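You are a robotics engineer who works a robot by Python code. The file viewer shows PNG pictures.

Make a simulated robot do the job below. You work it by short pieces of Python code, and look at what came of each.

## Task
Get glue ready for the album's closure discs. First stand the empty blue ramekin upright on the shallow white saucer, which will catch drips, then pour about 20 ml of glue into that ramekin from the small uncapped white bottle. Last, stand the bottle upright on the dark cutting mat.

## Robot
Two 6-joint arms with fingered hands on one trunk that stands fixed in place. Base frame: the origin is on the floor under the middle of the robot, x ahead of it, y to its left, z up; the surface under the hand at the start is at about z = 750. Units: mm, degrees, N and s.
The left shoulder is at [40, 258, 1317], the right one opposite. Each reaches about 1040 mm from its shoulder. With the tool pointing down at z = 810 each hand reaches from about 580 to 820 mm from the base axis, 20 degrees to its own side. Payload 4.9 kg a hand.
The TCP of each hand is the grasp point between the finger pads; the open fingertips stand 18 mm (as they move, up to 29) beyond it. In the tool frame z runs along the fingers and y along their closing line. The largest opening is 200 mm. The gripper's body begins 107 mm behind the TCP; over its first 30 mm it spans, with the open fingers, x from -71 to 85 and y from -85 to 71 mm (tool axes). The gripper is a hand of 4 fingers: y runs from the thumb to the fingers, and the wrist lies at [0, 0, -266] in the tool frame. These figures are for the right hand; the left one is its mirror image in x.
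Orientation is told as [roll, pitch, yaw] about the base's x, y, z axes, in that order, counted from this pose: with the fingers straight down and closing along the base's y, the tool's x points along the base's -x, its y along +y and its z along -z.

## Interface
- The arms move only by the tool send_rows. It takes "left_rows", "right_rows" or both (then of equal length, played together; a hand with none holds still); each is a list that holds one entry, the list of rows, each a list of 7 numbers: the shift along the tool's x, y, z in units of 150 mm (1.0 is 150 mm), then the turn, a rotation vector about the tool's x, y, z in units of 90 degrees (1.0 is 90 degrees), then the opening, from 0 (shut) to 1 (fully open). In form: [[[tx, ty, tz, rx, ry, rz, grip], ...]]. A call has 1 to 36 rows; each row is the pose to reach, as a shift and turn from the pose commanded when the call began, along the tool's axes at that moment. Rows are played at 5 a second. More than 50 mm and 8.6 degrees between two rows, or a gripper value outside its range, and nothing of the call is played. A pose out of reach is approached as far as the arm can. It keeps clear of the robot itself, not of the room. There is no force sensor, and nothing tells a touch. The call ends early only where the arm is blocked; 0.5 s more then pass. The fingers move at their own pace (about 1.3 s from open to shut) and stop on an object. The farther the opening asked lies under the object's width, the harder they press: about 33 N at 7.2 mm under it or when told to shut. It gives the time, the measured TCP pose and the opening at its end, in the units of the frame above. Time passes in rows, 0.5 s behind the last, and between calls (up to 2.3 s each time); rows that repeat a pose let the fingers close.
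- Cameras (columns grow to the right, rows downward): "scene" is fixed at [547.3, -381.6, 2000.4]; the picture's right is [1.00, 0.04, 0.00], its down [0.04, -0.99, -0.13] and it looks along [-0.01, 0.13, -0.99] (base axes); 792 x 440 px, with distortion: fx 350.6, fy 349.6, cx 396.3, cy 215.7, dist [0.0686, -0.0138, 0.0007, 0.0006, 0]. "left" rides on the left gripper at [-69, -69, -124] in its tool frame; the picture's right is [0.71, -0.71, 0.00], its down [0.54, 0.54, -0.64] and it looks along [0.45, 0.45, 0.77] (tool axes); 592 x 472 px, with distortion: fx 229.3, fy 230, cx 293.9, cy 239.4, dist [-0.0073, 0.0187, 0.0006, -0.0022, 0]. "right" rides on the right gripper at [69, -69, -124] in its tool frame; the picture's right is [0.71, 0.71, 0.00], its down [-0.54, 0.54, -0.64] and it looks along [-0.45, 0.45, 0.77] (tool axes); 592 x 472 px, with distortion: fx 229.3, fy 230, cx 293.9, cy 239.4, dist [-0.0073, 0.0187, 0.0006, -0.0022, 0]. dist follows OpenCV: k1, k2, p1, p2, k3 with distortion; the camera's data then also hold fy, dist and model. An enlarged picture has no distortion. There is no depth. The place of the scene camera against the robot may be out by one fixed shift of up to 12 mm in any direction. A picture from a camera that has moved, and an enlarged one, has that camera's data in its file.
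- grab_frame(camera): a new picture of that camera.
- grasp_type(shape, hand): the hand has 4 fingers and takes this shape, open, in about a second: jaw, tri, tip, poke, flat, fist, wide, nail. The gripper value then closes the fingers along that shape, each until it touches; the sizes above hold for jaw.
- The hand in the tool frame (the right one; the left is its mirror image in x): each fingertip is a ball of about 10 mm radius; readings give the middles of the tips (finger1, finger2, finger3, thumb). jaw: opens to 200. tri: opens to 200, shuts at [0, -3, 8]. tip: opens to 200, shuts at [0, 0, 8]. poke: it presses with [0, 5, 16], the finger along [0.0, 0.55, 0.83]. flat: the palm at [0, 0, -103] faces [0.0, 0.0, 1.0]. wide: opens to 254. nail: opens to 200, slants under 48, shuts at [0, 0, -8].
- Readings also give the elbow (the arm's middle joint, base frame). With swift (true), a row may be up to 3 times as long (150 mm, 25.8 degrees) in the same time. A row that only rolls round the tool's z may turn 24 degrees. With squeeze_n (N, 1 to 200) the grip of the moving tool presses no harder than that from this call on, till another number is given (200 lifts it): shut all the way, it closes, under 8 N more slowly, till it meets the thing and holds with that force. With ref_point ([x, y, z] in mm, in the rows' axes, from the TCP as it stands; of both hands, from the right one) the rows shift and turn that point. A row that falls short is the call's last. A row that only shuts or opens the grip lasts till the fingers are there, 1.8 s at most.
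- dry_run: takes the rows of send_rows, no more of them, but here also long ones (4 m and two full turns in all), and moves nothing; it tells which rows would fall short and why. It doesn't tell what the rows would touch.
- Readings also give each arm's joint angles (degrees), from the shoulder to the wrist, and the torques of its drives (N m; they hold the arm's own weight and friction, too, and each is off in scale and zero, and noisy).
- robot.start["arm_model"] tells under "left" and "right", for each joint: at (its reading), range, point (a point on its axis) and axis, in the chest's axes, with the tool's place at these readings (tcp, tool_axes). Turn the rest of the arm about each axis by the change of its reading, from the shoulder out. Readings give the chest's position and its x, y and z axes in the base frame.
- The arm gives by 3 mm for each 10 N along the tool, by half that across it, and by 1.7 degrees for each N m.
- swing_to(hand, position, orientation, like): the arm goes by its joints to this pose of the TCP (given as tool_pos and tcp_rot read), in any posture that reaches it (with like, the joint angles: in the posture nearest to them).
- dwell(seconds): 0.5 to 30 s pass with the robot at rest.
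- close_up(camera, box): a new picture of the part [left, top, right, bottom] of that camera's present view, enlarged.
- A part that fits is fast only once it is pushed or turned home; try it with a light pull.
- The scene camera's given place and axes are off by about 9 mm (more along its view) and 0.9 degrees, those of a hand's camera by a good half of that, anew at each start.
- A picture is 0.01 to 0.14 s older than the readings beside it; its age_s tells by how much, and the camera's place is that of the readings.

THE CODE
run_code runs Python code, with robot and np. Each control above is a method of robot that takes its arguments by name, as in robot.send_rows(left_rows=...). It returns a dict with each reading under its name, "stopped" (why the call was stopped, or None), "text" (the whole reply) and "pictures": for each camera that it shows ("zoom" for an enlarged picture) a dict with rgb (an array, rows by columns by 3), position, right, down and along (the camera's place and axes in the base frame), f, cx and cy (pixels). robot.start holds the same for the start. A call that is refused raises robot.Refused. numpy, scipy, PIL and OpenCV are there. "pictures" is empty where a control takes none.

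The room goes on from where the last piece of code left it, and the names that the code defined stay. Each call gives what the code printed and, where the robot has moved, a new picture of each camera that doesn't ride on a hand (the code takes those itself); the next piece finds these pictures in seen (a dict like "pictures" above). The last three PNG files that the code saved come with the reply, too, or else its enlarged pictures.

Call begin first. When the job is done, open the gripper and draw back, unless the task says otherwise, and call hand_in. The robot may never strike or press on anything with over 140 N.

Request:
begin()

```text
The code runs in /workdir/runs/start0.
clock: 0.0
left_tool_pos: [736.1, 257.1, 1026.6]
left_tcp_rot: [0.0, 0.0, 0.0]
left_grip_width: 199.6
left_shape: jaw
left_fingertips: [[-109.4, -0.2, 8.0], [0.4, 110.2, 7.9], [110.3, -0.1, 7.5], [0.8, -109.7, 8.0]]
left_joint angles: [56.3, 0.0, 0.0, 61.3, 107.6, 162.0, -162.4]
left_joint torques: [27.31, -0.74, 0.27, 8.18, -0.05, 0.1, 0.43]
left_elbow: [368.5, 256.5, 1138.4]
right_tool_pos: [488.2, -555.0, 1027.2]
right_tcp_rot: [0.0, 0.0, -29.3]
right_grip_width: 200.1
right_shape: jaw
right_fingertips: [[108.8, -0.3, 8.3], [0.5, 109.8, 7.9], [-109.5, 0.1, 8.1], [0.4, -110.8, 7.3]]
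right_joint angles: [-19.8, 113.4, 0.0, 102.0, -93.2, 77.8, 109.5]
right_joint torques: [15.95, 17.43, 0.52, -4.11, 0.35, 0.31, 0.18]
right_elbow: [121.2, -602.1, 1442.6]
chest position: [-0.8, 0.4, 1316.3]
chest axes: [[1.0, 0.0, 0.0], [0.0, 1.0, 0.0], [0.0, 0.0, 1.0]]
at 0 s; pictures: scene
```

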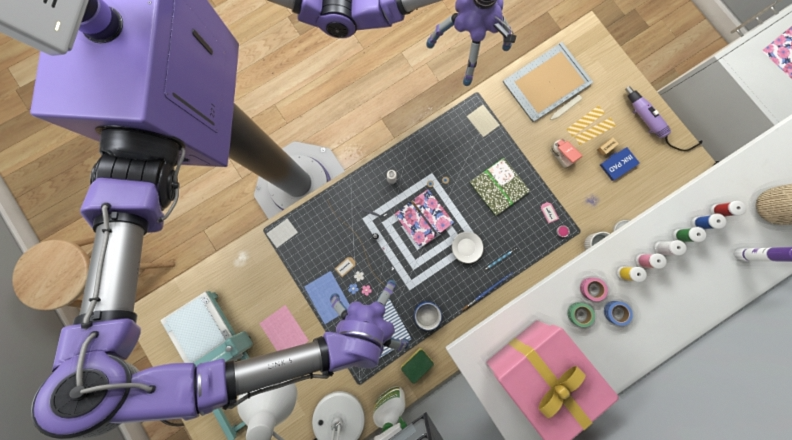

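```python
from PIL import Image
print(robot.start.keys())
print(robot.start['arm_model'])
def save(p,name): Image.fromarray(p['rgb']).save(name)
r=robot.close_up(camera='scene',box=[340,150,520,350]); print(r['text']); z=r['pictures']['zoom']; save(z,'z.png'); print({k:v for k,v in z.items() if k!='rgb'}, z['rgb'].shape)
r=robot.grab_frame(camera='right'); save(r['pictures']['right'],'r.png');print({k:v for k,v in r['pictures']['right'].items() if k!='rgb'})
r=robot.grab_frame(camera='left'); save(r['pictures']['left'],'l.png')
print({k:v for k,v in robot.start['pictures']['scene'].items() if k!='rgb'})
```

```text
dict_keys(['stopped', 'text', 'clock', 'left_tool_pos', 'left_tcp_rot', 'left_grip_width', 'left_shape', 'left_fingertips', 'left_joint angles', 'left_joint torques', 'left_elbow', 'right_tool_pos', 'right_tcp_rot', 'right_grip_width', 'right_shape', 'right_fingertips', 'right_joint angles', 'right_joint torques', 'right_elbow', 'chest position', 'chest axes', 'pictures', 'arm_model'])
{'left': {'at': [56.28, 0.0, 0.0, 61.32, 107.57, 162.01, -162.44], 'range': [[-66.0, 170.0], [-23.0, 147.0], [0.0, 0.0], [2.0, 144.0], [-164.0, 164.0], [-164.0, 164.0], [-172.0, 172.0]], 'point': [[40.0, 181.6, 0.0], [40.0, 258.1, 0.0], [133.1, 258.1, -62.1], [368.6, 258.1, -179.9], [496.6, 258.1, -150.0], [736.3, 258.1, -24.6], [736.3, 258.1, -79.6]], 'axis': [[0.0, -1.0, 0.0], [0.5552, 0.0, 0.8317], [0.0, 0.0, 0.0], [0.0, -1.0, 0.0], [-0.8862, 0.0, -0.4633], [-0.8257, 0.2614, 0.4999], [-0.0003, 0.0001, 1.0]], 'slides': [False, False, False, False, False, False, False], 'tcp': [736.4, 258.1, -290.3], 'tool_axes': [[-1.0, 0.0, -0.0003], [0.0, 1.0, -0.0001], [0.0003, -0.0001, -1.0]]}, 'right': {'at': [-19.76, 113.36, 0.0, 102.05, -93.16, 77.81, 109.46], 'range': [[-66.0, 170.0],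 [-23.0, 147.0], [0.0, 0.0], [2.0, 144.0], [-164.0, 164.0], [-164.0, 164.0], [-172.0, 172.0]], 'point': [[40.0, -181.7, 0.0], [40.0, -258.1, 0.0], [55.0, -360.9, 41.8], [120.9, -600.7, 128.2], [245.2, -605.7, 85.8], [486.6, -553.9, -24.7], [486.6, -553.9, -79.7]], 'axis': [[0.0, -1.0, 0.0], [-0.9411, 0.0, 0.338], [0.0, 0.0, 0.0], [0.3103, 0.3965, 0.864], [0.8924, 0.1916, -0.4085], [0.1484, 0.8532, -0.5001], [0.0, 0.0001, -1.0]], 'slides': [False, False, False, False, False, False, False], 'tcp': [486.6, -553.9, -290.4], 'tool_axes': [[-0.8718, 0.4899, 0.0001], [0.4899, 0.8718, 0.0], [0.0, 0.0001, -1.0]]}}
2.22 times; it has an f, cx and cy of its own
{'position': array([ 547.3, -381.6, 2000.4]), 'right': array([0.9992, 0.0393, 0.    ]), 'down': array([ 0.0389, -0.9909, -0.1288]), 'along': array([-0.0051,  0.1287, -0.9917]), 'f': 776.6, 'cx': 322.4, 'cy': 145.5, 'age_s': 0.072} (441, 792, 3)
{'position': array([ 392.4, -580.7, 1149.6]), 'right': array([-0.2698,  0.9629,  0.0017]), 'down': array([0.7384, 0.2056, 0.6423]), 'along': array([ 0.6181,  0.1746, -0.7664]), 'f': 229.3, 'cx': 293.9, 'cy': 239.4, 'fy': 230.0, 'dist': array([-0.0073,  0.0187,  0.0006, -0.0022,  0.    ]), 'model': 'radial', 'age_s': 0.04}
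{'position': array([ 547.3, -381.6, 2000.4]), 'right': array([0.9992, 0.0393, 0.    ]), 'down': array([ 0.0389, -0.9909, -0.1288]), 'along': array([-0.0051,  0.1287, -0.9917]), 'f': 350.6, 'cx': 396.3, 'cy': 215.7, 'fy': 349.6, 'dist': array([ 0.0686, -0.0138,  0.0007,  0.0006,  0.    ]), 'model': 'radial', 'age_s': 0.072}
at 0 s; pictures: z.png, r.png, l.png
```

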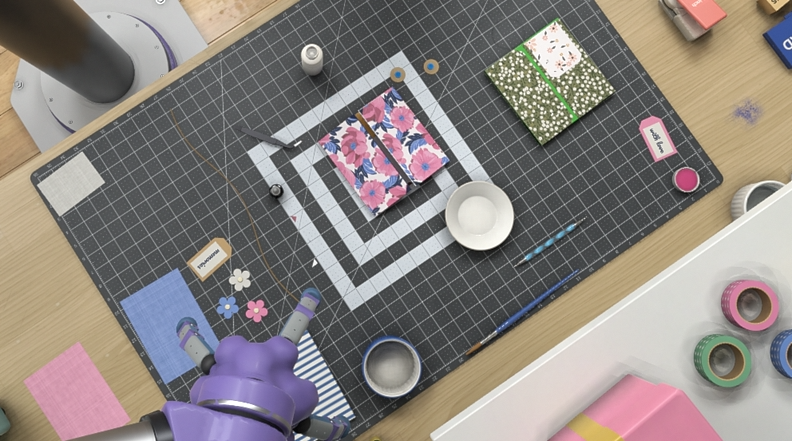

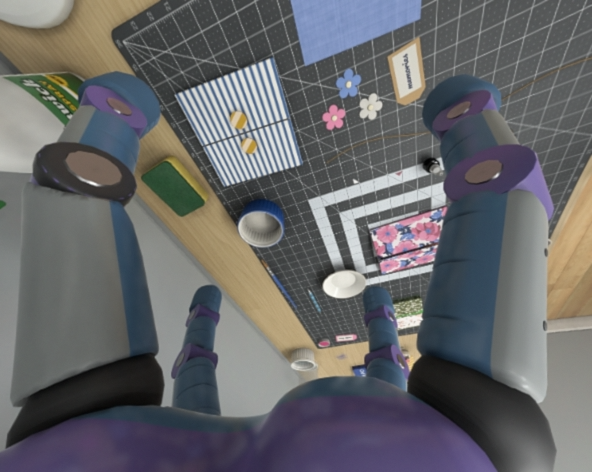

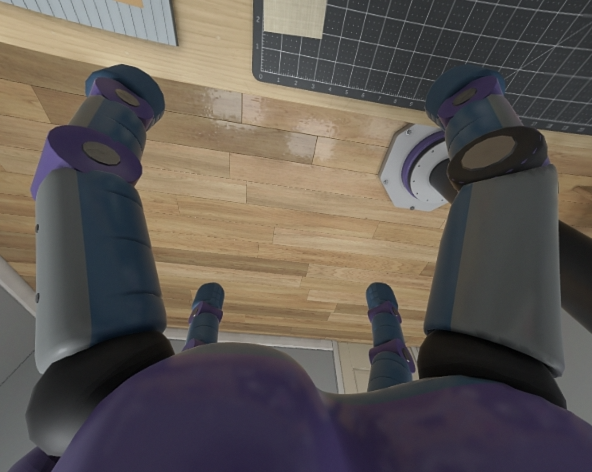

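```python
import cv2
def cu(cam,box,name):
    r=robot.close_up(camera=cam,box=box); z=r['pictures']['zoom']; save(z,name); print(name,{k:v for k,v in z.items() if k!='rgb'}, z['rgb'].shape); return z
z1=cu('scene',[345,150,477,223],'z1.png')
z2=cu('scene',[390,222,522,295],'z2.png')
z3=cu('scene',[370,280,502,353],'z3.png')
```

```text
z1.png {'position': array([ 547.3, -381.6, 2000.4]), 'right': array([0.9992, 0.0393, 0.    ]), 'down': array([ 0.0389, -0.9909, -0.1288]), 'along': array([-0.0051,  0.1287, -0.9917]), 'f': 2109.6, 'cx': 308.3, 'cy': 395.9, 'age_s': 0.072} (441, 792, 3)
z2.png {'position': array([ 547.3, -381.6, 2000.4]), 'right': array([0.9992, 0.0393, 0.    ]), 'down': array([ 0.0389, -0.9909, -0.1288]), 'along': array([-0.0051,  0.1287, -0.9917]), 'f': 2116.4, 'cx': 38.9, 'cy': -37.8, 'age_s': 0.072} (441, 792, 3)
z3.png {'position': array([ 547.3, -381.6, 2000.4]), 'right': array([0.9992, 0.0393, 0.    ]), 'down': array([ 0.0389, -0.9909, -0.1288]), 'along': array([-0.0051,  0.1287, -0.9917]), 'f': 2119.9, 'cx': 158.5, 'cy': -384.6, 'age_s': 0.072} (441, 792, 3)
at 0 s; pictures: z1.png, z2.png, z3.png
```

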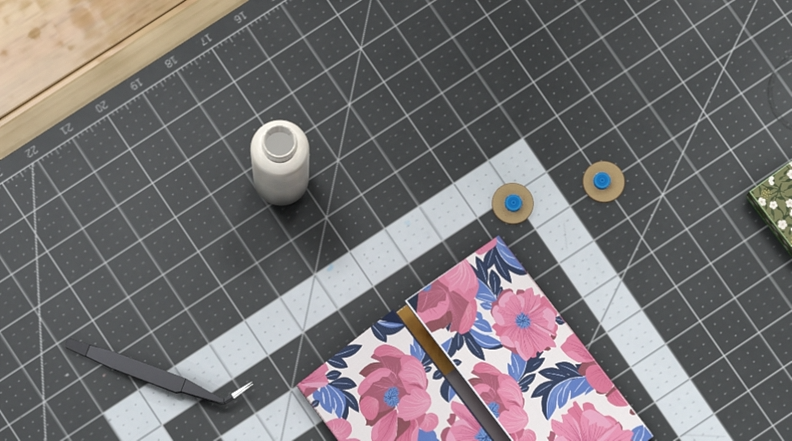

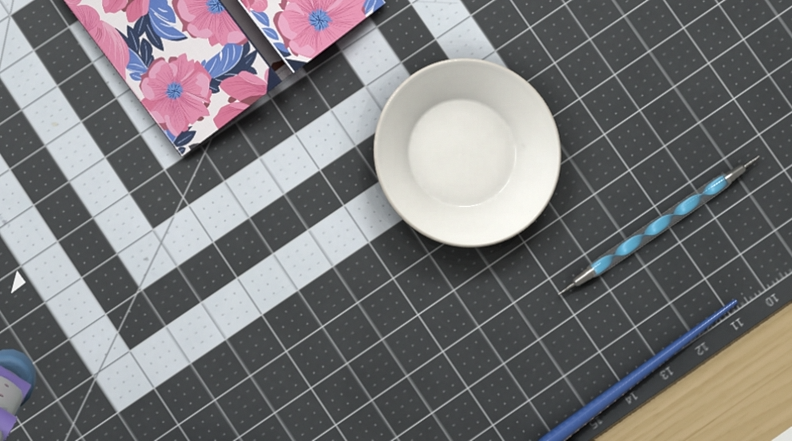

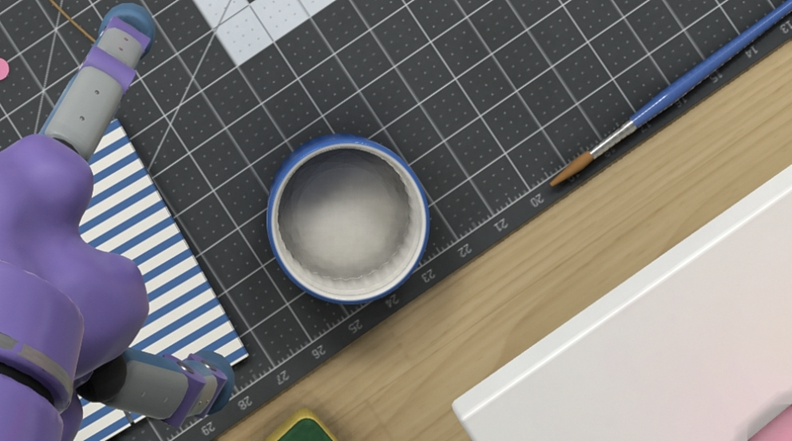

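```python
from scipy.spatial.transform import Rotation as Rot
def ray(p,u,v):
    if 'dist' in p and p.get('dist') is not None:
        K=np.array([[p['f'],0,p['cx']],[0,p.get('fy',p['f']),p['cy']],[0,0,1]])
        x,y=cv2.undistortPoints(np.array([[[u,v]]],float),K,np.array(p['dist']))[0,0]
    else:
        x=(u-p['cx'])/p['f']; y=(v-p['cy'])/p['f']
    d=np.array(p['right'])*x+np.array(p['down'])*y+np.array(p['along'])
    return np.array(p['position']),d/np.linalg.norm(d)
def onz(p,u,v,z):
    o,d=ray(p,u,v); return o+d*(z-o[2])/d[2]
def proj(p,X):
    X=np.atleast_2d(X)-p['position']; c=np.stack([X@p['right'],X@p['down'],X@p['along']],1)
    if p.get('dist') is not None:
        K=np.array([[p['f'],0,p['cx']],[0,p.get('fy',p['f']),p['cy']],[0,0,1]])
        return cv2.projectPoints(c,np.zeros(3),np.zeros(3),K,np.array(p['dist']))[0][:,0]
    return np.stack([c[:,0]/c[:,2]*p['f']+p['cx'],c[:,1]/c[:,2]*p['f']+p['cy']],1)
def tri(*obs):
    A=np.zeros((3,3));b=np.zeros(3);R=[]
    for p,u,v in obs:
        o,d=ray(p,u,v);M=np.eye(3)-np.outer(d,d);A+=M;b+=M@o;R.append((o,M))
    X=np.linalg.solve(A,b); return X,[round(float(np.linalg.norm(M@(X-o))),1) for o,M in R]
np.set_printoptions(precision=1,suppress=True)
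print('bottle base',onz(z1,281,180,752),'mouth',onz(z1,280,140,840))
print('saucer',onz(z2,467,152,775),onz(z2,374,152,775),onz(z2,561,152,775))
print('ramekin',onz(z3,349,222,795),onz(z3,268,219,795),onz(z3,430,219,795))
h1=cu('right',[215,180,375,308],'h1.png')
h2=cu('right',[300,60,460,188],'h2.png')
```

```text
bottle base [519.2 -88.7 752. ] mouth [519.7 -86.3 840. ]
saucer [ 792.2 -323.2  775. ] [ 738.6 -325.3  775. ] [ 846.4 -321.1  775. ]
ramekin [ 659.6 -558.9  795. ] [ 614.8 -559.1  795. ] [ 704.3 -555.6  795. ]
h1.png {'position': array([ 392.4, -580.7, 1149.6]), 'right': array([-0.3,  1. ,  0. ]), 'down': array([0.7, 0.2, 0.6]), 'along': array([ 0.6,  0.2, -0.8]), 'f': 847.1, 'cx': 291.1, 'cy': 221.2, 'age_s': 0.04} (476, 592, 3)
h2.png {'position': array([ 392.4, -580.7, 1149.6]), 'right': array([-0.3,  1. ,  0. ]), 'down': array([0.7, 0.2, 0.6]), 'along': array([ 0.6,  0.2, -0.8]), 'f': 845.8, 'cx': -22.8, 'cy': 662.1, 'age_s': 0.04} (476, 592, 3)
at 0 s; pictures: h1.png, h2.png
```

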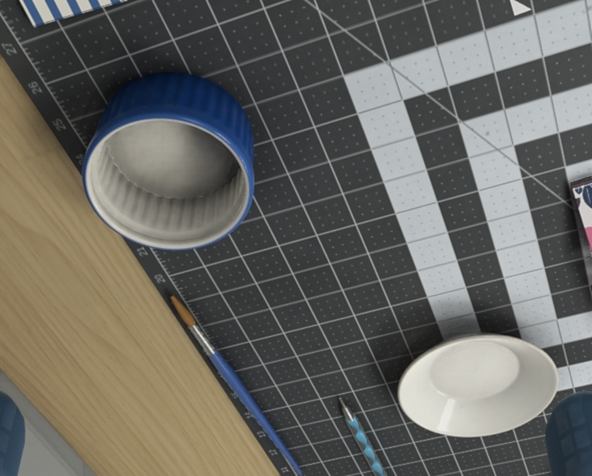

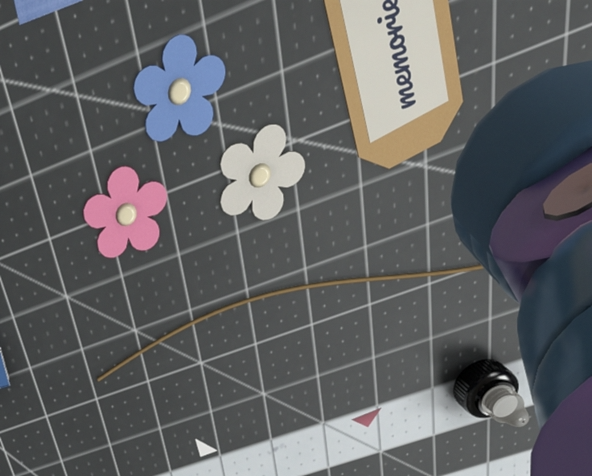

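```python
ims=[]
for sh in ['tip','tri','nail','jaw']:
    r=robot.grasp_type(shape=sh,hand='left'); print(sh,'open',r['left_fingertips'],r['left_grip_width'])
    r=robot.send_rows(left_rows=[[[0,0,0,0,0,0,0.2]]]); print(sh,'0.2',r['left_fingertips'],r['left_grip_width'])
    zz=robot.close_up(camera='scene',box=[400,0,560,110])['pictures']['zoom']['rgb']
    l=robot.grab_frame(camera='left')['pictures']['left']['rgb']
    ims.append(np.hstack([cv2.resize(zz,(528,294)),cv2.resize(l,(369,294))]))
Image.fromarray(np.vstack(ims)).save('shapes.png')
print(r['text'])
```

```text
tip open [[-144.4, -0.5, -12.5], [0.4, 110.2, 7.9], [145.1, 0.1, -12.0], [0.8, -109.7, 8.0]] 199.7
tip 0.2 [[-144.4, -0.5, -12.5], [-0.4, 26.2, 7.3], [145.1, 0.1, -12.0], [0.2, -26.7, 9.0]] 35.8
tri open [[-109.8, -0.7, 7.7], [-0.2, 107.7, 9.2], [109.8, 0.2, 8.5], [0.2, -109.2, 9.6]] 191.1
tri 0.2 [[-16.0, -0.5, 2.1], [0.1, 17.1, 2.1], [17.5, -0.5, 2.2], [0.1, -23.9, 4.0]] 40.0
nail open [[-135.6, 0.1, -5.2], [-0.3, 108.0, 8.4], [135.7, -0.4, -4.7], [-0.4, -108.8, 9.1]] 191.3
nail 0.2 [[-145.8, -0.4, -12.9], [0.4, 28.2, -9.4], [146.0, -0.2, -13.1], [-0.3, -29.5, -8.6]] 40.5
jaw open [[-110.5, -0.4, 7.5], [0.4, 107.0, 9.0], [110.8, 0.4, 8.4], [-0.3, -106.4, 8.6]] 194.4
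jaw 0.2 [[-19.1, 0.2, 4.1], [-0.1, 18.4, 3.4], [18.9, 0.5, 4.0], [-1.2, -23.4, 4.7]] 38.6
clock: 16.9
left_tool_pos: [736.1, 257.1, 1026.6]
left_tcp_rot: [0.0, 0.0, 0.0]
left_grip_width: 38.6
left_shape: jaw
left_fingertips: [[-19.1, 0.2, 4.1], [-0.1, 18.4, 3.4], [18.9, 0.5, 4.0], [-1.2, -23.4, 4.7]]
left_joint angles: [56.3, 0.0, 0.0, 61.3, 107.6, 162.0, -162.4]
left_joint torques: [27.92, -0.55, 0.32, 8.6, -0.08, -0.01, 0.53]
left_elbow: [368.5, 256.5, 1138.4]
right_tool_pos: [488.2, -555.0, 1027.2]
right_tcp_rot: [0.0, 0.0, -29.3]
right_grip_width: 200.1
right_shape: jaw
right_fingertips: [[108.8, -0.3, 8.3], [0.5, 109.8, 7.9], [-109.5, 0.1, 8.1], [0.4, -110.8, 7.3]]
right_joint angles: [-19.8, 113.4, 0.0, 102.0, -93.2, 77.8, 109.5]
right_joint torques: [15.69, 17.17, 0.36, -3.61, 0.2, 0.26, 0.19]
right_elbow: [121.2, -602.1, 1442.6]
left joints allow a turn about the tool's z of: [10.0, -330.0]
chest position: [-0.8, 0.4, 1316.3]
chest axes: [[1.0, 0.0, 0.0], [0.0, 1.0, 0.0], [0.0, 0.0, 1.0]]
at 17 s; pictures: scene, shapes.png
```

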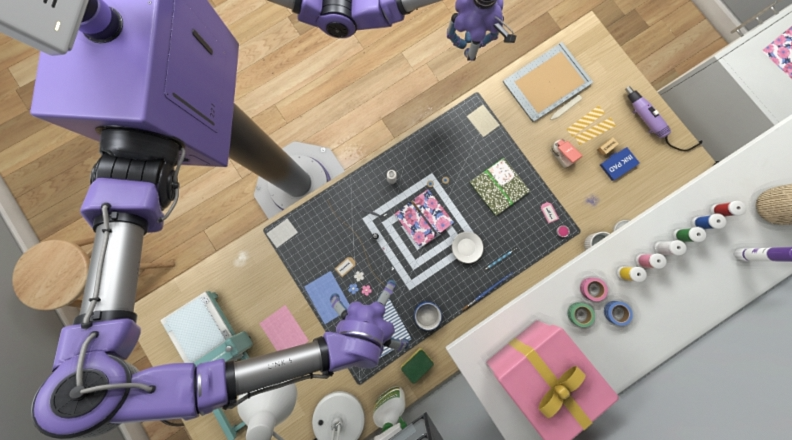

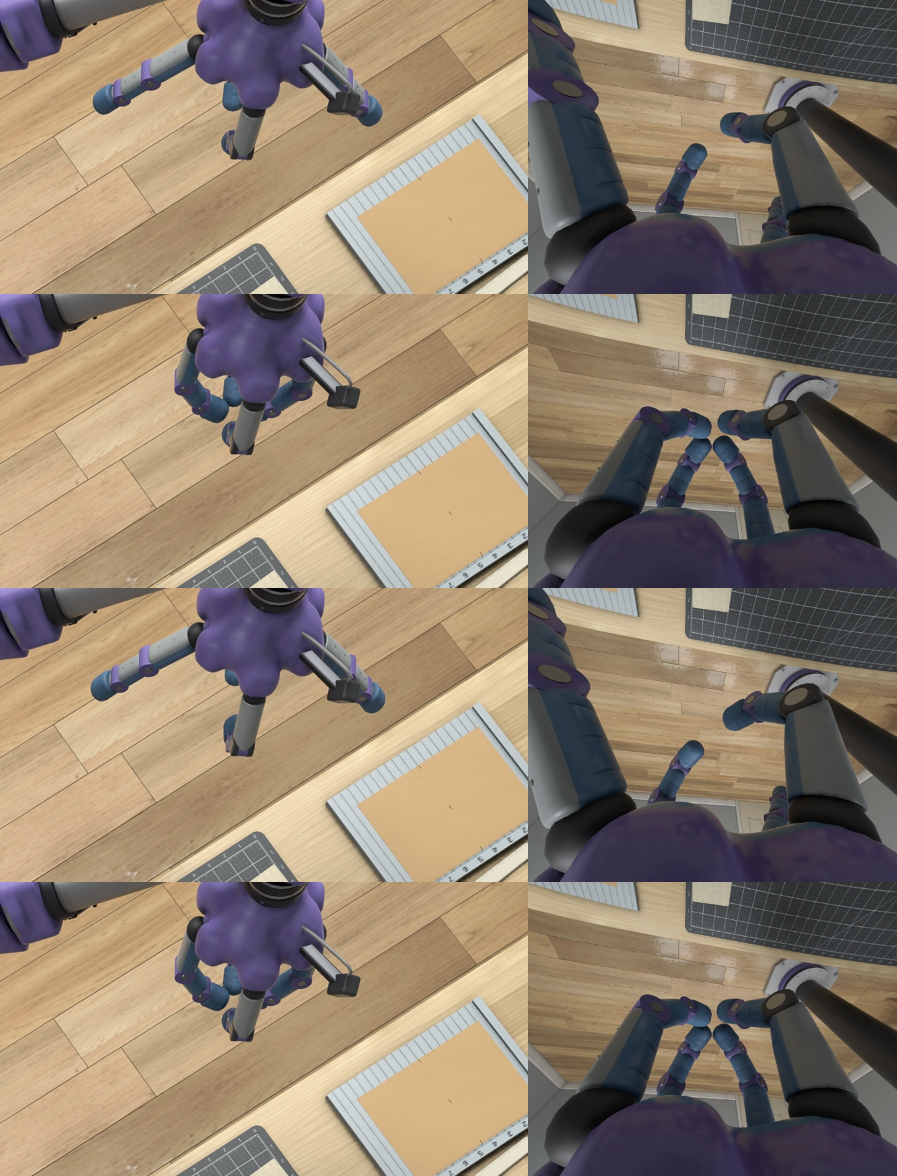

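```python
R0=np.diag([-1.,1,-1])
def rpy2R(rpy): return Rot.from_euler('xyz',rpy,degrees=True).as_matrix()@R0
def R2rpy(R): return Rot.from_matrix(R@R0).as_euler('xyz',degrees=True)
S={'r':r}
def pose(h): 
    r=S['r']; return np.array(r[h+'_tool_pos'],float),rpy2R(r[h+'_tcp_rot'])
G={'left':0.2,'right':1.0}
def mkrows(h,wps,step=30,astep=6,g=None):
    # wps: list of (pos,R)
    p0,Rr=pose(h); rows=[]; pc,Rc=p0,Rr
    g=G[h] if g is None else g
    for p,R in wps:
        p=np.array(p,float); rv=Rot.from_matrix(R@Rc.T).as_rotvec()
        n=max(1,int(np.ceil(max(np.linalg.norm(p-pc)/step,np.degrees(np.linalg.norm(rv))/astep)-1e-6)))
        for i in range(1,n+1):
            pi=pc+(p-pc)*i/n; Ri=Rot.from_rotvec(rv*i/n).as_matrix()@Rc
            rows.append([*(Rr.T@(pi-p0)/150),*(Rot.from_matrix(Rr.T@Ri).as_rotvec()/(np.pi/2)),g])
        pc,Rc=p,R
    return [[float(x) for x in row] for row in rows]
def show(h):
    r=S['r']; print(h,'t',r['clock'],'pos',r[h+'_tool_pos'],'rot',r[h+'_tcp_rot'],'w',r[h+'_grip_width'],'q',r[h+'_joint angles'],'elb',r[h+'_elbow'],'stopped',r['stopped'])
def move(h,p,R=None,step=30,astep=6,quiet=False,**kw):
    if R is None: R=pose(h)[1]
    while True:
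        rows=mkrows(h,[(p,R)],step,astep); last=len(rows)<=36
        S['r']=robot.send_rows(**{h+'_rows':[rows[:36]]},**kw)
        if last or S['r']['stopped']: break
    if not quiet or S['r']['stopped']: show(h)
    return S['r']
def dry(h,wps):
    rows=mkrows(h,wps,step=1e9,astep=1e9); r=robot.dry_run(**{h+'_rows':[rows]}); print(r['text']); return r
def grab(cam,name=None):
    r=robot.grab_frame(camera=cam); p=r['pictures'][cam]
    if name: save(p,name)
    return p
AM=robot.start['arm_model']; CH=np.array([0,0,1316.5])
def fk(h,q,allp=False):
    m=AM[h]; Rr=np.eye(3); t=np.zeros(3); pts=[]
    for i in range(7):
        a=np.array(m['axis'][i]); c=np.array(m['point'][i]); pts.append(Rr@c+t+CH)
        if np.linalg.norm(a)<.5: continue
        Ri=Rot.from_rotvec(a/np.linalg.norm(a)*np.radians(q[i]-m['at'][i])).as_matrix()
        t=t+Rr@(c-Ri@c); Rr=Rr@Ri
    P=Rr@np.array(m['tcp'])+t+CH; Rt=Rr@np.array(m['tool_axes']).T
    return (P,Rt,np.array(pts)) if allp else (P,Rt)
from scipy.optimize import least_squares
IDX=[0,1,3,4,5,6]
def ik(h,p,R,q0):
    rg=np.array(AM[h]['range'])[IDX]
    def f(x):
        q=np.zeros(7);q[IDX]=x;P,Rt=fk(h,q); return np.r_[P-p,Rot.from_matrix(Rt@R.T).as_rotvec()*300]
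    s=least_squares(f,np.clip(np.array(q0,float)[IDX],rg[:,0]+.01,rg[:,1]-.01),bounds=(rg[:,0],rg[:,1]),max_nfev=60)
    q=np.zeros(7);q[IDX]=s.x; return q,np.linalg.norm(s.fun)
def ikall(h,p,R,n=30):
    rg=np.array(AM[h]['range']); out=[]; rs=np.random.RandomState(0)
    for k in range(n):
        q,e=ik(h,np.array(p,float),R,rs.uniform(rg[:,0],rg[:,1]))
        if e<1 and all(np.abs(q-o).max()>3 for o in out): out.append(q)
    return out
S['r']=robot.dwell(seconds=1); print(S['r']['left_fingertips'],S['r']['left_grip_width'])
print(fk('right',S['r']['right_joint angles'],True))
def Rz_up(zdir,camdir,h):
    # tool z along zdir, camera diagonal toward camdir
    z=np.array(zdir,float);z/=np.linalg.norm(z); c=np.array(camdir,float); c-=z*(c@z); c/=np.linalg.norm(c)
    ct=np.array([1,-1,0.])/2**.5 if h=='right' else np.array([-1,-1,0.])/2**.5
    A=np.stack([ct,np.cross([0,0,1.],ct),[0,0,1.]],1); B=np.stack([c,np.cross(z,c),z],1)
    return B@A.T
for cd in [(0,0,-1),(1,0,0),(-1,0,0),(0,0,1)]:
    Rl=Rz_up((0.6,-0.8,0),cd,'left')
    print(cd,R2rpy(Rl),[q for q in ikall('left',[750,100,1150],Rl,15)])
```

```text
[[-29.8, -0.3, 8.7], [0.0, 30.4, 8.2], [29.7, -0.3, 7.9], [0.1, -30.4, 8.3]] 40.0
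(array([ 486.7, -554.5, 1026.1]), array([[-0.9,  0.5, -0. ],
       [ 0.5,  0.9, -0. ],
       [-0. , -0. , -1. ]]), array([[  40. , -181.7, 1316.5],
       [  40. , -258.1, 1316.5],
       [  55.1, -360.9, 1358.4],
       [ 121.1, -600.6, 1444.9],
       [ 245.4, -605.7, 1402.4],
       [ 486.7, -554.1, 1291.8],
       [ 486.7, -554.2, 1236.8]]))
(0, 0, -1) [  90.    45.  -143.1] [array([  24.5,    8.2,    0. ,   93.2, -119.6,   67.5,   60. ]), array([ 24.5,   8.2,   0. ,  93.2,  97.3, -67.4, -83.1])]
(1, 0, 0) [-90.   45.   36.9] [array([  24.5,    8.1,    0. ,   93.2, -119.6,   67.5,  -30. ])]
(-1, 0, 0) [  90.   -45.  -143.1] [array([  24.5,    8.1,    0. ,   93.2, -119.6,   67.5,  150. ]), array([ 24.5,   8.2,   0. ,  93.2,  97.3, -67.4,   6.8])]
(0, 0, 1) [-90.  -45.   36.9] [array([  24.5,    8.1,    0. ,   93.2, -119.6,   67.5, -120. ]), array([ 24.5,   8.2,   0. ,  93.2,  97.3, -67.4,  96.9])]
at 18 s; pictures: scene
```

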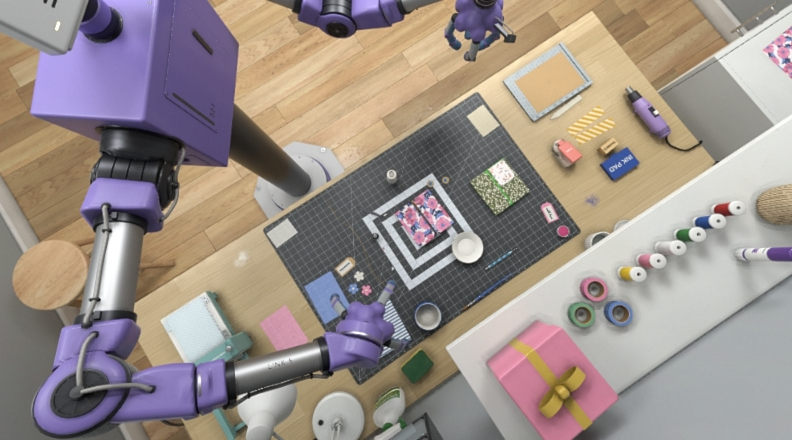

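```python
def swing(h,p,R,like=None):
    kw={} if like is None else {'like':[float(x) for x in like]}
    S['r']=robot.swing_to(hand=h,position=[float(x) for x in p],orientation=[float(x) for x in R2rpy(R)],**kw); show(h)
S['r']=robot.send_rows(left_rows=[[[0,0,0,0,0,0,1.0]]]); G['left']=1.0
Rl=Rz_up((0.6,-0.8,0),(1,0.6,-0.6),'left')
print(ikall('left',[760,110,1150],Rl,15))
swing('left',[760,110,1150],Rl)
L1=grab('left','l.png')
```

```text
[array([  26. ,    9.3,    0. ,   90.8, -117.9,   67.5,   -3.8]), array([  26. ,    9.3,    0. ,   90.8,   99.1,  -67.5, -146.9])]
Traceback (most recent call last):
  File "code6", line 8, in <module>
    swing('left',[760,110,1150],Rl)
    ~~~~~^^^^^^^^^^^^^^^^^^^^^^^^^^
  File "code6", line 4, in swing
    S['r']=robot.swing_to(hand=h,position=[float(x) for x in p],orientation=[float(x) for x in R2rpy(R)],**kw); show(h)
           ~~~~~~~~~~~~~~^^^^^^^^^^^^^^^^^^^^^^^^^^^^^^^^^^^^^^^^^^^^^^^^^^^^^^^^^^^^^^^^^^^^^^^^^^^^^^^^^^^^^
Refused: it found no way there; nothing moved
at 19 s; pictures: scene
```

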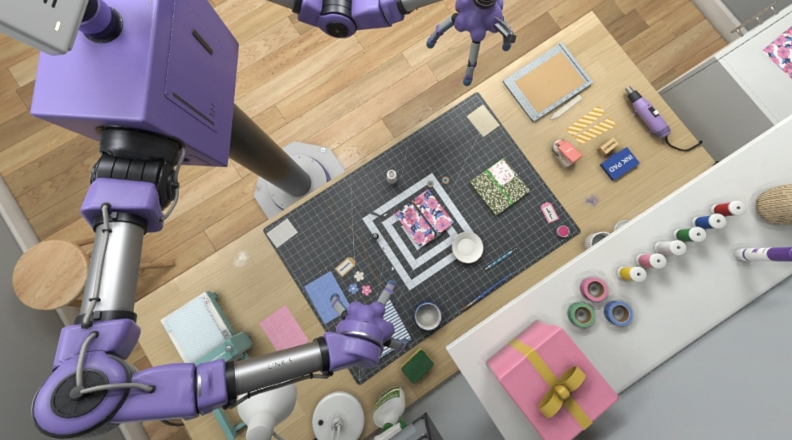

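```python
q0=np.array(S['r']['left_joint angles'])
for q1 in [np.array([26,9.3,0,90.8,-117.9,67.5,-3.8]),np.array([26,9.3,0,90.8,99.1,-67.5,-146.9])]:
    print()
    for s in np.linspace(0,1,9):
        q=q0+(q1-q0)*s; P,Rt,pts=fk('left',q,True); print(q,P,Rt[:,2],pts[5])
```

```text
[  56.3    0.     0.    61.3  107.6  162.  -162.4] [ 736.5  258.  1026.3] [ 0. -0. -1.] [ 736.4  258.1 1292. ]
[  52.5    1.2    0.    65.    79.4  150.2 -142.6] [ 715.   424.2 1054.2] [-0.   0.6 -0.8] [ 724.   269.6 1270.1]
[  48.7    2.3    0.    68.7   51.2  138.4 -122.8] [ 657.4  526.3 1163.7] [-0.2  0.9 -0.3] [ 710.   280.3 1249.2]
[  44.9    3.5    0.    72.4   23.   126.6 -102.9] [ 593.   524.1 1303.1] [-0.4  0.9  0.3] [ 694.7  290.  1229.5]
[ 41.1   4.7   0.   76.   -5.2 114.8 -83.1] [ 553.9  424.1 1409.6] [-0.5  0.5  0.7] [ 678.   298.6 1210.9]
[ 37.4   5.8   0.   79.7 -33.3 102.9 -63.3] [ 560.1  274.7 1437.8] [-0.4 -0.1  0.9] [ 660.1  306.3 1193.7]
[ 33.6   7.    0.   83.4 -61.5  91.1 -43.5] [ 611.   142.9 1379.7] [-0.1 -0.6  0.8] [ 641.2  312.9 1177.8]
[ 29.8   8.1   0.   87.1 -89.7  79.3 -23.6] [ 687.    82.4 1266.1] [ 0.2 -0.9  0.4] [ 621.3  318.4 1163.3]
[  26.     9.3    0.    90.8 -117.9   67.5   -3.8] [ 760.   110.3 1150.1] [ 0.6 -0.8 -0. ] [ 600.6  322.9 1150.2]

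[  56.3    0.     0.    61.3  107.6  162.  -162.4] [ 736.5  258.  1026.3] [ 0. -0. -1.] [ 736.4  258.1 1292. ]
[  52.5    1.2    0.    65.   106.5  133.3 -160.5] [ 767.9  378.6 1031.8] [ 0.2  0.4 -0.9] [ 723.9  269.7 1270.1]
[  48.7    2.3    0.    68.7  105.5  104.6 -158.5] [ 810.1  464.  1085.5] [ 0.4  0.7 -0.6] [ 710.   280.3 1249.3]
[  44.9    3.5    0.    72.4  104.4   75.9 -156.6] [ 852.3  494.4 1166.5] [ 0.6  0.8 -0.2] [ 694.6  290.  1229.5]
[  41.1    4.7    0.    76.   103.3   47.2 -154.7] [ 883.1  463.8 1246.4] [0.8 0.6 0.1] [ 677.9  298.7 1211. ]
[  37.4    5.8    0.    79.7  102.3   18.6 -152.7] [ 892.6  383.  1297. ] [0.9 0.3 0.4] [ 660.1  306.3 1193.8]
[  33.6    7.     0.    83.4  101.2  -10.1 -150.8] [ 874.9  276.  1298.7] [ 0.9 -0.1  0.5] [ 641.2  312.9 1177.9]
[  29.8    8.1    0.    87.1  100.2  -38.8 -148.8] [ 829.   174.9 1246.2] [ 0.8 -0.5  0.3] [ 621.3  318.4 1163.4]
[  26.     9.3    0.    90.8   99.1  -67.5 -146.9] [ 759.9  110.1 1150.3] [ 0.6 -0.8  0. ] [ 600.6  322.8 1150.3]
at 19 s; pictures: none, as the robot has not moved
```

```python
A0=grab('right'); pS,RS=pose('right')
Rt=Rot.from_rotvec(np.array([-0.27,0.963,0])*np.radians(-50)).as_matrix()@RS
print(Rt[:,2]); 
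qq=S['r']['right_joint angles']
print(ik('right',pS+[20,40,-10],Rt,qq))
dry('right',[(pS+[20,40,-10],Rt)])
```

```text
[ 0.7  0.2 -0.6]
(array([ -17.8,   90. ,    0. ,  107.7, -107.2,   37.9,  128.9]), np.float64(117.27332401137836))
right hand would fall short: row 1 (row 1: the arm can't take that pose from this posture; short by 40.0 mm and 44.0 degrees; no clear posture reaches the last pose from here)
right fingertips at the last pose, as now bent (base frame): [[444.0, -451.0, 952.0], [539.0, -425.0, 1070.0], [581.0, -573.0, 1070.0], [485.0, -601.0, 952.0]]
at 19 s; pictures: scene
```

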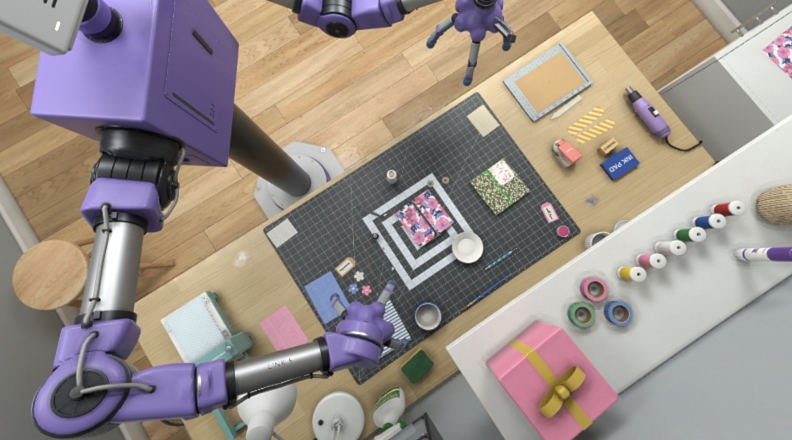

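```python
def zd(az,tilt): # tilt from straight down
    return np.array([np.cos(np.radians(az))*np.sin(np.radians(tilt)),np.sin(np.radians(az))*np.sin(np.radians(tilt)),-np.cos(np.radians(tilt))])
def rep(h,p,R,n=14):
    for q in ikall(h,p,R,n):
        P,Rt,pts=fk(h,q,True); print('    ',q,'elb',pts[3],'wr',pts[5])
for az in [-60,-40,-20,0,20,40,60]:
    print('bottle az',az); rep('right',[519,-88,792],Rz_up(zd(az,72),(0,0,1),'right'))
for az in [-40,-20,0,20,40]:
    print('pour az',az); rep('right',[792,-323+50,860],Rz_up(zd(az,60),np.cross(zd(az,90),[0,0,1]),'right'))
print('ramekin'); rep('right',[660,-558,790],Rz_up(zd(-25,9),-zd(-25,90),'right'))
print('saucer'); rep('right',[792,-323,800],Rz_up(zd(-5,9),-zd(-5,90),'right'))
```

```text
bottle az -60
bottle az -40
bottle az -20
bottle az 0
bottle az 20
     [ -28.3  -16.9    0.   107.1 -129.9   28.9 -131.6] elb [-100.6 -149.4  986.7] wr [ 281.6 -174.4  874.1]
     [-28.3 -16.9   0.  107.1  64.8 -28.9  63.1] elb [-100.6 -149.5  986.7] wr [ 281.6 -174.4  874.1]
bottle az 40
     [ -21.3   -1.4    0.   104.  -122.9   47.4 -137.4] elb [ -65.  -248.9  957. ] wr [ 325.4 -250.4  874.1]
     [-21.3  -1.4   0.  104.   81.8 -47.3  67.3] elb [ -65.  -248.9  957. ] wr [ 325.4 -250.4  874.1]
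bottle az 60
     [ -11.2    7.6    0.    95.4 -119.1   69.3 -150.1] elb [   0.3 -307.5  947.3] wr [ 392.7 -306.8  874.1]
     [-11.2   7.6   0.   95.4  99.1 -69.3  68. ] elb [   0.3 -307.5  947.3] wr [ 392.7 -306.9  874.1]
pour az -40
     [ 24.3 -14.    0.   68.7 101.1  63.9  87.8] elb [ 218.9 -167.6 1000. ] wr [ 615.7 -125.1  992.8]
     [ 24.3 -14.    0.   68.7 -44.2 -63.9 -57.6] elb [ 218.9 -167.6 1000. ] wr [ 615.7 -125.1  992.8]
pour az -20
     [ 16.7  -7.8   0.   81.  131.9  49.9  63.7] elb [ 177.4 -207.3  971.7] wr [ 575.8 -194.3  992.8]
     [ 16.7  -7.8   0.   81.  -21.9 -49.9 -90. ] elb [ 177.4 -207.3  971.7] wr [ 575.8 -194.3  992.8]
pour az 0
     [  14.3    1.9    0.    84.7   13.9  -45.3 -123.5] elb [ 163.9 -270.7  963.2] wr [ 561.9 -273.   992.8]
pour az 20
     [  16.9   11.4    0.    80.  -153.5   49.7   -1.3] elb [ 177.5 -331.8  975.9] wr [ 575.8 -351.7  992.8]
     [  16.9   11.4    0.    80.    52.6  -49.6 -155.2] elb [ 177.5 -331.8  975.9] wr [ 575.8 -351.7  992.8]
pour az 40
     [  25.    16.9    0.    66.7 -132.2   64.6  -34.8] elb [ 220.6 -366.5 1006.7] wr [ 615.7 -420.9  992.8]
ramekin
     [  31.    28.2    0.    60.6   54.5 -103.4   -1.1] elb [ 237.5 -434.6 1051.5] wr [ 622.3 -540.4 1052.4]
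saucer
     [ 52.9   4.9   0.   33.5 155.1  92.7 108.3] elb [ 356.5 -289.8 1118.6] wr [ 750.6 -319.4 1062.4]
     [ 52.9   4.9   0.   33.5  30.5 -92.7 -16.4] elb [ 356.6 -289.8 1118.6] wr [ 750.6 -319.4 1062.4]
at 19 s; pictures: none, as the robot has not moved
```

```python
def shelfd(P): return (P[0]-635)*-0.55+(P[1]+520)*0.835
def jpath(h,q0,q1,n=7):
    for s in np.linspace(0,1,n):
        q=np.array(q0)+(np.array(q1)-np.array(q0))*s; P,Rt,pts=fk(h,q,True); print(q,'tcp',P,'z',np.round(Rt[:,2]*10),'wr',pts[5],'el',pts[3],'sd',round(shelfd(P)),round(shelfd(pts[5])))
q0=S['r']['right_joint angles']
W1=[-15,60,0,112,-120,60,60]
W2=[-8,20,0,112,-60,15,30]
W3=[0,10,0,105,30,-50,0]
jpath('right',q0,W1);print();jpath('right',W1,W2);print();jpath('right',W2,W3)
```

```text
[-19.8 113.4   0.  102.  -93.2  77.8 109.5] tcp [ 486.7 -554.5 1026.1] z [ -0.  -0. -10.] wr [ 486.7 -554.1 1291.8] el [ 121.1 -600.6 1444.9] sd 53 53
[-19.  104.5   0.  103.7 -97.7  74.8 101.2] tcp [ 486.4 -538.7  986.7] z [  1.   1. -10.] wr [ 469.1 -559.2 1251.1] el [ 101.4 -619.4 1394.2] sd 66 58
[ -18.2   95.6    0.   105.3 -102.1   71.9   93. ] tcp [ 489.2 -514.7  951.6] z [  1.   2. -10.] wr [ 453.  -556.3 1211.5] el [  82.5 -629.5 1340.9] sd 85 70
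[ -17.4   86.7    0.   107.  -106.6   68.9   84.8] tcp [ 495.2 -483.6  922.2] z [ 2.  2. -9.] wr [ 438.5 -545.8 1174.2] el [  64.9 -630.7 1286.2] sd 107 87
[ -16.6   77.8    0.   108.7 -111.1   65.9   76.5] tcp [ 504.3 -447.   900. ] z [ 3.  3. -9.] wr [ 425.9 -528.8 1140.4] el [  48.9 -622.9 1231.6] sd 133 108
[ -15.8   68.9    0.   110.3 -115.5   63.    68.2] tcp [ 516.3 -406.5  886.1] z [ 4.  4. -8.] wr [ 415.4 -506.  1110.9] el [  35.  -606.3 1178.3] sd 160 133
[ -15.   60.    0.  112. -120.   60.   60.] tcp [ 530.6 -364.   881.1] z [ 5.  4. -8.] wr [ 406.9 -478.5 1086.4] el [  23.4 -581.3 1127.8] sd 188 160

[ -15.   60.    0.  112. -120.   60.   60.] tcp [ 530.6 -364.   881.1] z [ 5.  4. -8.] wr [ 406.9 -478.5 1086.4] el [  23.4 -581.3 1127.8] sd 188 160
[ -13.8   53.3    0.   112.  -110.    52.5   55. ] tcp [ 553.5 -309.2  910.9] z [ 6.  6. -6.] wr [ 405.6 -462.3 1069.9] el [  18.6 -557.5 1092.3] sd 221 174
[ -12.7   46.7    0.   112.  -100.    45.    50. ] tcp [ 577.2 -269.5  950.8] z [ 6.  7. -4.] wr [ 405.5 -443.2 1055.3] el [  15.9 -529.6 1059.4] sd 241 190
[-11.5  40.    0.  112.  -90.   37.5  45. ] tcp [ 600.3 -246.2  994.6] z [ 7.  7. -2.] wr [ 406.7 -421.7 1042.9] el [  15.2 -498.  1029.8] sd 248 208
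[-10.3  33.3   0.  112.  -80.   30.   40. ] tcp [ 621.5 -238.4 1036.2] z [8. 6. 0.] wr [ 409.  -397.9 1033. ] el [  16.4 -463.2 1003.9] sd 243 226
[ -9.2  26.7   0.  112.  -70.   22.5  35. ] tcp [ 640.3 -243.  1070.1] z [9. 5. 2.] wr [ 412.4 -372.3 1026. ] el [  19.3 -425.6  982. ] sd 228 246
[ -8.  20.   0. 112. -60.  15.  30.] tcp [ 656.4 -254.8 1092.4] z [9. 3. 3.] wr [ 416.6 -345.1 1022. ] el [  23.7 -385.8  964.7] sd 210 266

[ -8.  20.   0. 112. -60.  15.  30.] tcp [ 656.4 -254.8 1092.4] z [9. 3. 3.] wr [ 416.6 -345.1 1022. ] el [  23.7 -385.8  964.7] sd 210 266
[ -6.7  18.3   0.  110.8 -45.    4.2  25. ] tcp [ 677.6 -296.3 1088.5] z [10.  2.  3.] wr [ 424.5 -340.6 1020.9] el [  31.5 -375.5  960.8] sd 163 266
[ -5.3  16.7   0.  109.7 -30.   -6.7  20. ] tcp [ 694.4 -329.6 1064.5] z [10.  0.  2.] wr [ 432.6 -335.5 1019.9] el [  39.5 -365.2  957.5] sd 126 265
[ -4.   15.    0.  108.5 -15.  -17.5  15. ] tcp [ 705.7 -347.3 1025.4] z [10. -1.  0.] wr [ 440.7 -330.  1019.3] el [  47.6 -354.7  954.6] sd 105 266
[ -2.7  13.3   0.  107.3   0.  -28.3  10. ] tcp [ 710.7 -344.8  978.6] z [10. -1. -2.] wr [ 448.9 -324.  1019. ] el [  55.9 -344.2  952.2] sd 105 266
[ -1.3  11.7   0.  106.2  15.  -39.2   5. ] tcp [ 708.4 -321.2  932.4] z [ 9. -0. -3.] wr [ 457.2 -317.5 1018.9] el [  64.3 -333.6  950.4] sd 126 267
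[  0.  10.   0. 105.  30. -50.   0.] tcp [ 698.2 -279.   895. ] z [ 9.  1. -5.] wr [ 465.5 -310.5 1019.3] el [  72.8 -322.9  949. ] sd 166 268
at 19 s; pictures: none, as the robot has not moved
```

```python
W1=[-5,60,0,112,-112,56,60]
W2=[-2,15,0,112,-80,25,30]
jpath('right',q0,W1,5);print();jpath('right',W1,W2,5)
S['r']=robot.send_rows(right_rows=[[[0,0,0,0,0,0,.4]]]); G['right']=.4
def swq(h,q):
    P,Rt=fk(h,q); swing(h,P,Rt,q)
swq('right',W1)
A1=grab('right','a1.png')
```

```text
[-19.8 113.4   0.  102.  -93.2  77.8 109.5] tcp [ 486.7 -554.5 1026.1] z [ -0.  -0. -10.] wr [ 486.7 -554.1 1291.8] el [ 121.1 -600.6 1444.9] sd 53 53
[-16.1 100.1   0.  104.5 -97.9  72.3  97.1] tcp [ 504.2 -520.3  989.7] z [  2.   1. -10.] wr [ 464.2 -558.7 1249.5] el [  89.6 -625.6 1370. ] sd 72 62
[ -12.4   86.7    0.   107.  -102.6   66.9   84.8] tcp [ 531.4 -469.8  968.5] z [ 3.  3. -9.] wr [ 449.4 -545.8 1209.5] el [  67.4 -630.7 1288.5] sd 99 81
[  -8.7   73.3    0.   109.5 -107.3   61.5   72.4] tcp [ 565.4 -408.4  968. ] z [ 5.  4. -8.] wr [ 442.1 -518.  1176.3] el [  56.3 -615.7 1205.9] sd 131 108
[  -5.   60.    0.  112. -112.   56.   60.] tcp [ 601.8 -342.5  991.4] z [ 6.  5. -6.] wr [ 441.2 -478.5 1153.6] el [  56.4 -581.3 1127.8] sd 166 141

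[  -5.   60.    0.  112. -112.   56.   60.] tcp [ 601.8 -342.5  991.4] z [ 6.  5. -6.] wr [ 441.2 -478.5 1153.6] el [  56.4 -581.3 1127.8] sd 166 141
[  -4.2   48.8    0.   112.  -104.    48.2   52.5] tcp [ 619.7 -280.4 1019.3] z [ 7.  6. -4.] wr [ 440.3 -449.5 1118.4] el [  54.5 -538.7 1068.7] sd 208 166
[ -3.5  37.5   0.  112.  -96.   40.5  45. ] tcp [ 637.  -236.5 1058.9] z [ 7.  7. -1.] wr [ 440.8 -413.  1089.7] el [  54.7 -485.3 1019. ] sd 236 196
[ -2.8  26.2   0.  112.  -88.   32.8  37.5] tcp [ 652.8 -211.6 1101.3] z [8. 6. 1.] wr [ 442.5 -370.6 1068.6] el [  56.7 -423.2  980.6] sd 248 231
[ -2.  15.   0. 112. -80.  25.  30.] tcp [ 666.8 -202.7 1138.4] z [8. 5. 3.] wr [ 445.1 -323.9 1056.3] el [  60.2 -354.7  955.1] sd 247 268
right t 25.7 pos [602.0, -342.3, 991.7] rot [17.3, -50.2, 18.5] w 79.8 q [-4.8, 59.8, 0.0, 111.9, -112.2, 56.4, 59.7] elb [58.7, -580.3, 1125.6] stopped None
at 26 s; pictures: scene, a1.png
```

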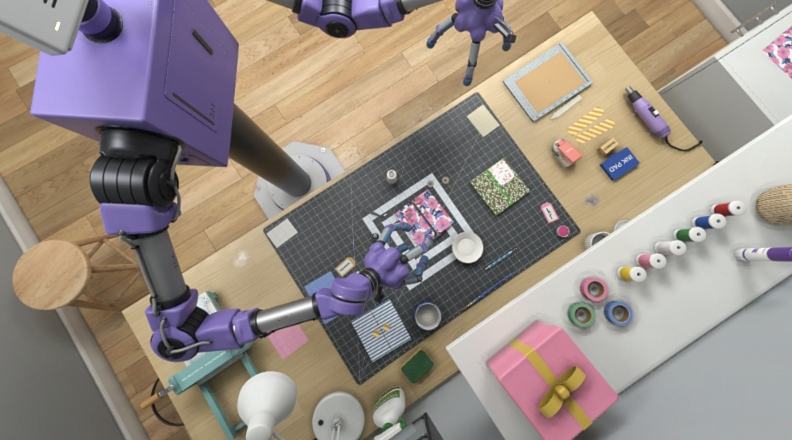

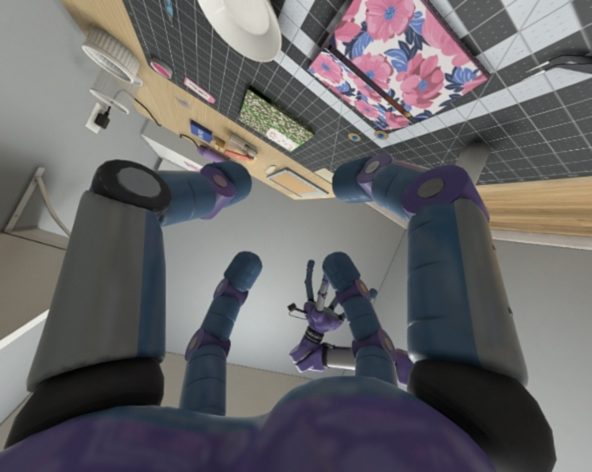

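```python
SC=seen['scene']
o,d1=ray(SC,447,346);_,d2=ray(SC,790,122); n=np.cross(d1,d2)
for uv in [(0,345),(42,314),(0,385),(33,348)]:
    oo,d=ray(A1,*uv); t=((o-oo)@n)/(d@n); print(uv,oo+t*d)
for uv in [(163,322),(200,290),(250,335),(250,355),(170,385),(122,312)]:
    print(uv,onz(SC,*uv,750),onz(SC,*uv,900))
zz=cu('right',[0,150,260,420],'z1.png')
zz=cu('scene',[110,260,434,440],'z2.png')
```

```text
(0, 345) [ 933.1 -347.5 1269.6]
(42, 314) [ 999.8 -301.5 1266.4]
(0, 385) [ 934.1 -327.  1330.5]
(33, 348) [ 983.8 -296.7 1315.9]
(163, 322) [-228.7 -610.7  750. ] [-135.6 -583.2  900. ]
(200, 290) [-121.6 -502.8  750. ] [ -41.4 -488.3  900. ]
(250, 335) [  61.9 -646.6  750. ] [ 120.1 -614.8  900. ]
(250, 355) [  68.9 -710.4  750. ] [ 126.3 -671.   900. ]
(170, 385) [-177.4 -807.6  750. ] [ -90.4 -756.5  900. ]
(122, 312) [-365.1 -581.   750. ] [-255.6 -557.   900. ]
z1.png {'position': array([ 520.4, -477.8, 1000.2]), 'right': array([-0.8,  0.4, -0.4]), 'down': array([-0.3,  0.2,  0.9]), 'along': array([ 0.5,  0.9, -0. ]), 'f': 406.9, 'cx': 520.8, 'cy': 158.1, 'age_s': 0.031} (476, 592, 3)
z2.png {'position': array([ 547.3, -381.6, 2000.4]), 'right': array([1., 0., 0.]), 'down': array([ 0. , -1. , -0.1]), 'along': array([-0. ,  0.1, -1. ]), 'f': 876.3, 'cx': 694.0, 'cy': -106.8, 'age_s': 0.063} (441, 792, 3)
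at 26 s; pictures: z1.png, z2.png
```

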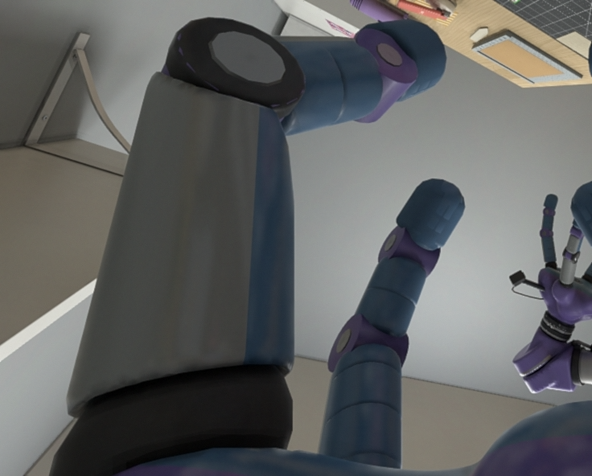

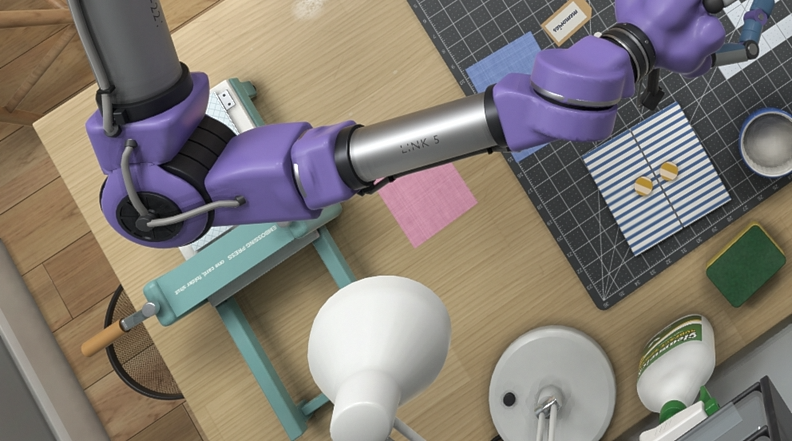

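```python
Rob=Rz_up(zd(0,30),-zd(0,90),'right')
W3,e=ik('right',np.array([660,-380,920.]),Rob,[20,20,0,80,50,-90,0]); print(W3,e)
W2=[-4,20,0,110,-60,15,30]
jpath('right',S['r']['right_joint angles'],W2,5);print();jpath('right',W2,W3,7)
```

```text
[  15.    23.     0.   103.5   55.8 -106.    -6.2] 4.519409456381893e-13
[  -4.8   59.8    0.   111.9 -112.2   56.4   59.7] tcp [ 602.1 -342.6  991.4] z [ 6.  5. -6.] wr [ 441.9 -478.7 1153.9] el [  57.  -580.7 1126.7] sd 166 141
[ -4.6  49.8   0.  111.4 -99.2  46.   52.3] tcp [ 621.2 -283.4 1026.3] z [ 7.  6. -3.] wr [ 440.4 -455.6 1117.1] el [  53.4 -543.4 1074. ] sd 205 161
[ -4.4  39.9   0.  111.  -86.1  35.7  44.9] tcp [ 641.  -253.5 1068.6] z [ 8.  6. -1.] wr [ 439.4 -425.8 1084.5] el [  50.8 -497.5 1028.5] sd 219 186
[ -4.2  29.9   0.  110.5 -73.   25.4  37.4] tcp [ 660.1 -250.  1102.3] z [8. 5. 2.] wr [ 439.  -390.2 1057.2] el [  49.1 -444.4  991.6] sd 212 216
[ -4.  20.   0. 110. -60.  15.  30.] tcp [ 677.3 -262.1 1115.3] z [9. 3. 3.] wr [ 439.2 -349.7 1036.2] el [  48.3 -385.8  964.4] sd 192 250

[ -4.  20.   0. 110. -60.  15.  30.] tcp [ 677.3 -262.1 1115.3] z [9. 3. 3.] wr [ 439.2 -349.7 1036.2] el [  48.3 -385.8  964.4] sd 192 250
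[ -0.8  20.5   0.  108.9 -40.7  -5.2  24. ] tcp [ 712.6 -342.5 1120.7] z [10.  0.  3.] wr [ 456.  -354.4 1052.7] el [  67.8 -388.8  966.5] sd 106 237
[  2.3  21.    0.  107.8 -21.4 -25.3  17.9] tcp [ 732.9 -405.3 1090.2] z [10. -2.  1.] wr [ 472.  -359.3 1070.3] el [  87.1 -391.9  969.7] sd 42 224
[  5.5  21.5   0.  106.8  -2.1 -45.5  11.9] tcp [ 737.5 -437.3 1037.8] z [ 9. -3. -2.] wr [ 487.1 -364.3 1088.8] el [ 106.1 -394.9  974.1] sd 13 211
[  8.7  22.    0.  105.7  17.2 -65.7   5.9] tcp [ 725.6 -436.3  982.3] z [ 8. -3. -5.] wr [ 501.4 -369.4 1108.4] el [ 124.8 -397.9  979.4] sd 20 199
[ 11.9  22.5   0.  104.6  36.5 -85.9  -0.1] tcp [ 698.2 -411.9  940.2] z [ 7. -1. -7.] wr [ 514.8 -374.6 1128.8] el [ 143.1 -401.   985.9] sd 55 188
[  15.    23.     0.   103.5   55.8 -106.    -6.2] tcp [ 660. -380.  920.] z [ 5.  0. -9.] wr [ 527.1 -380.  1150.1] el [ 160.9 -404.   993.3] sd 103 176
at 26 s; pictures: none, as the robot has not moved
```

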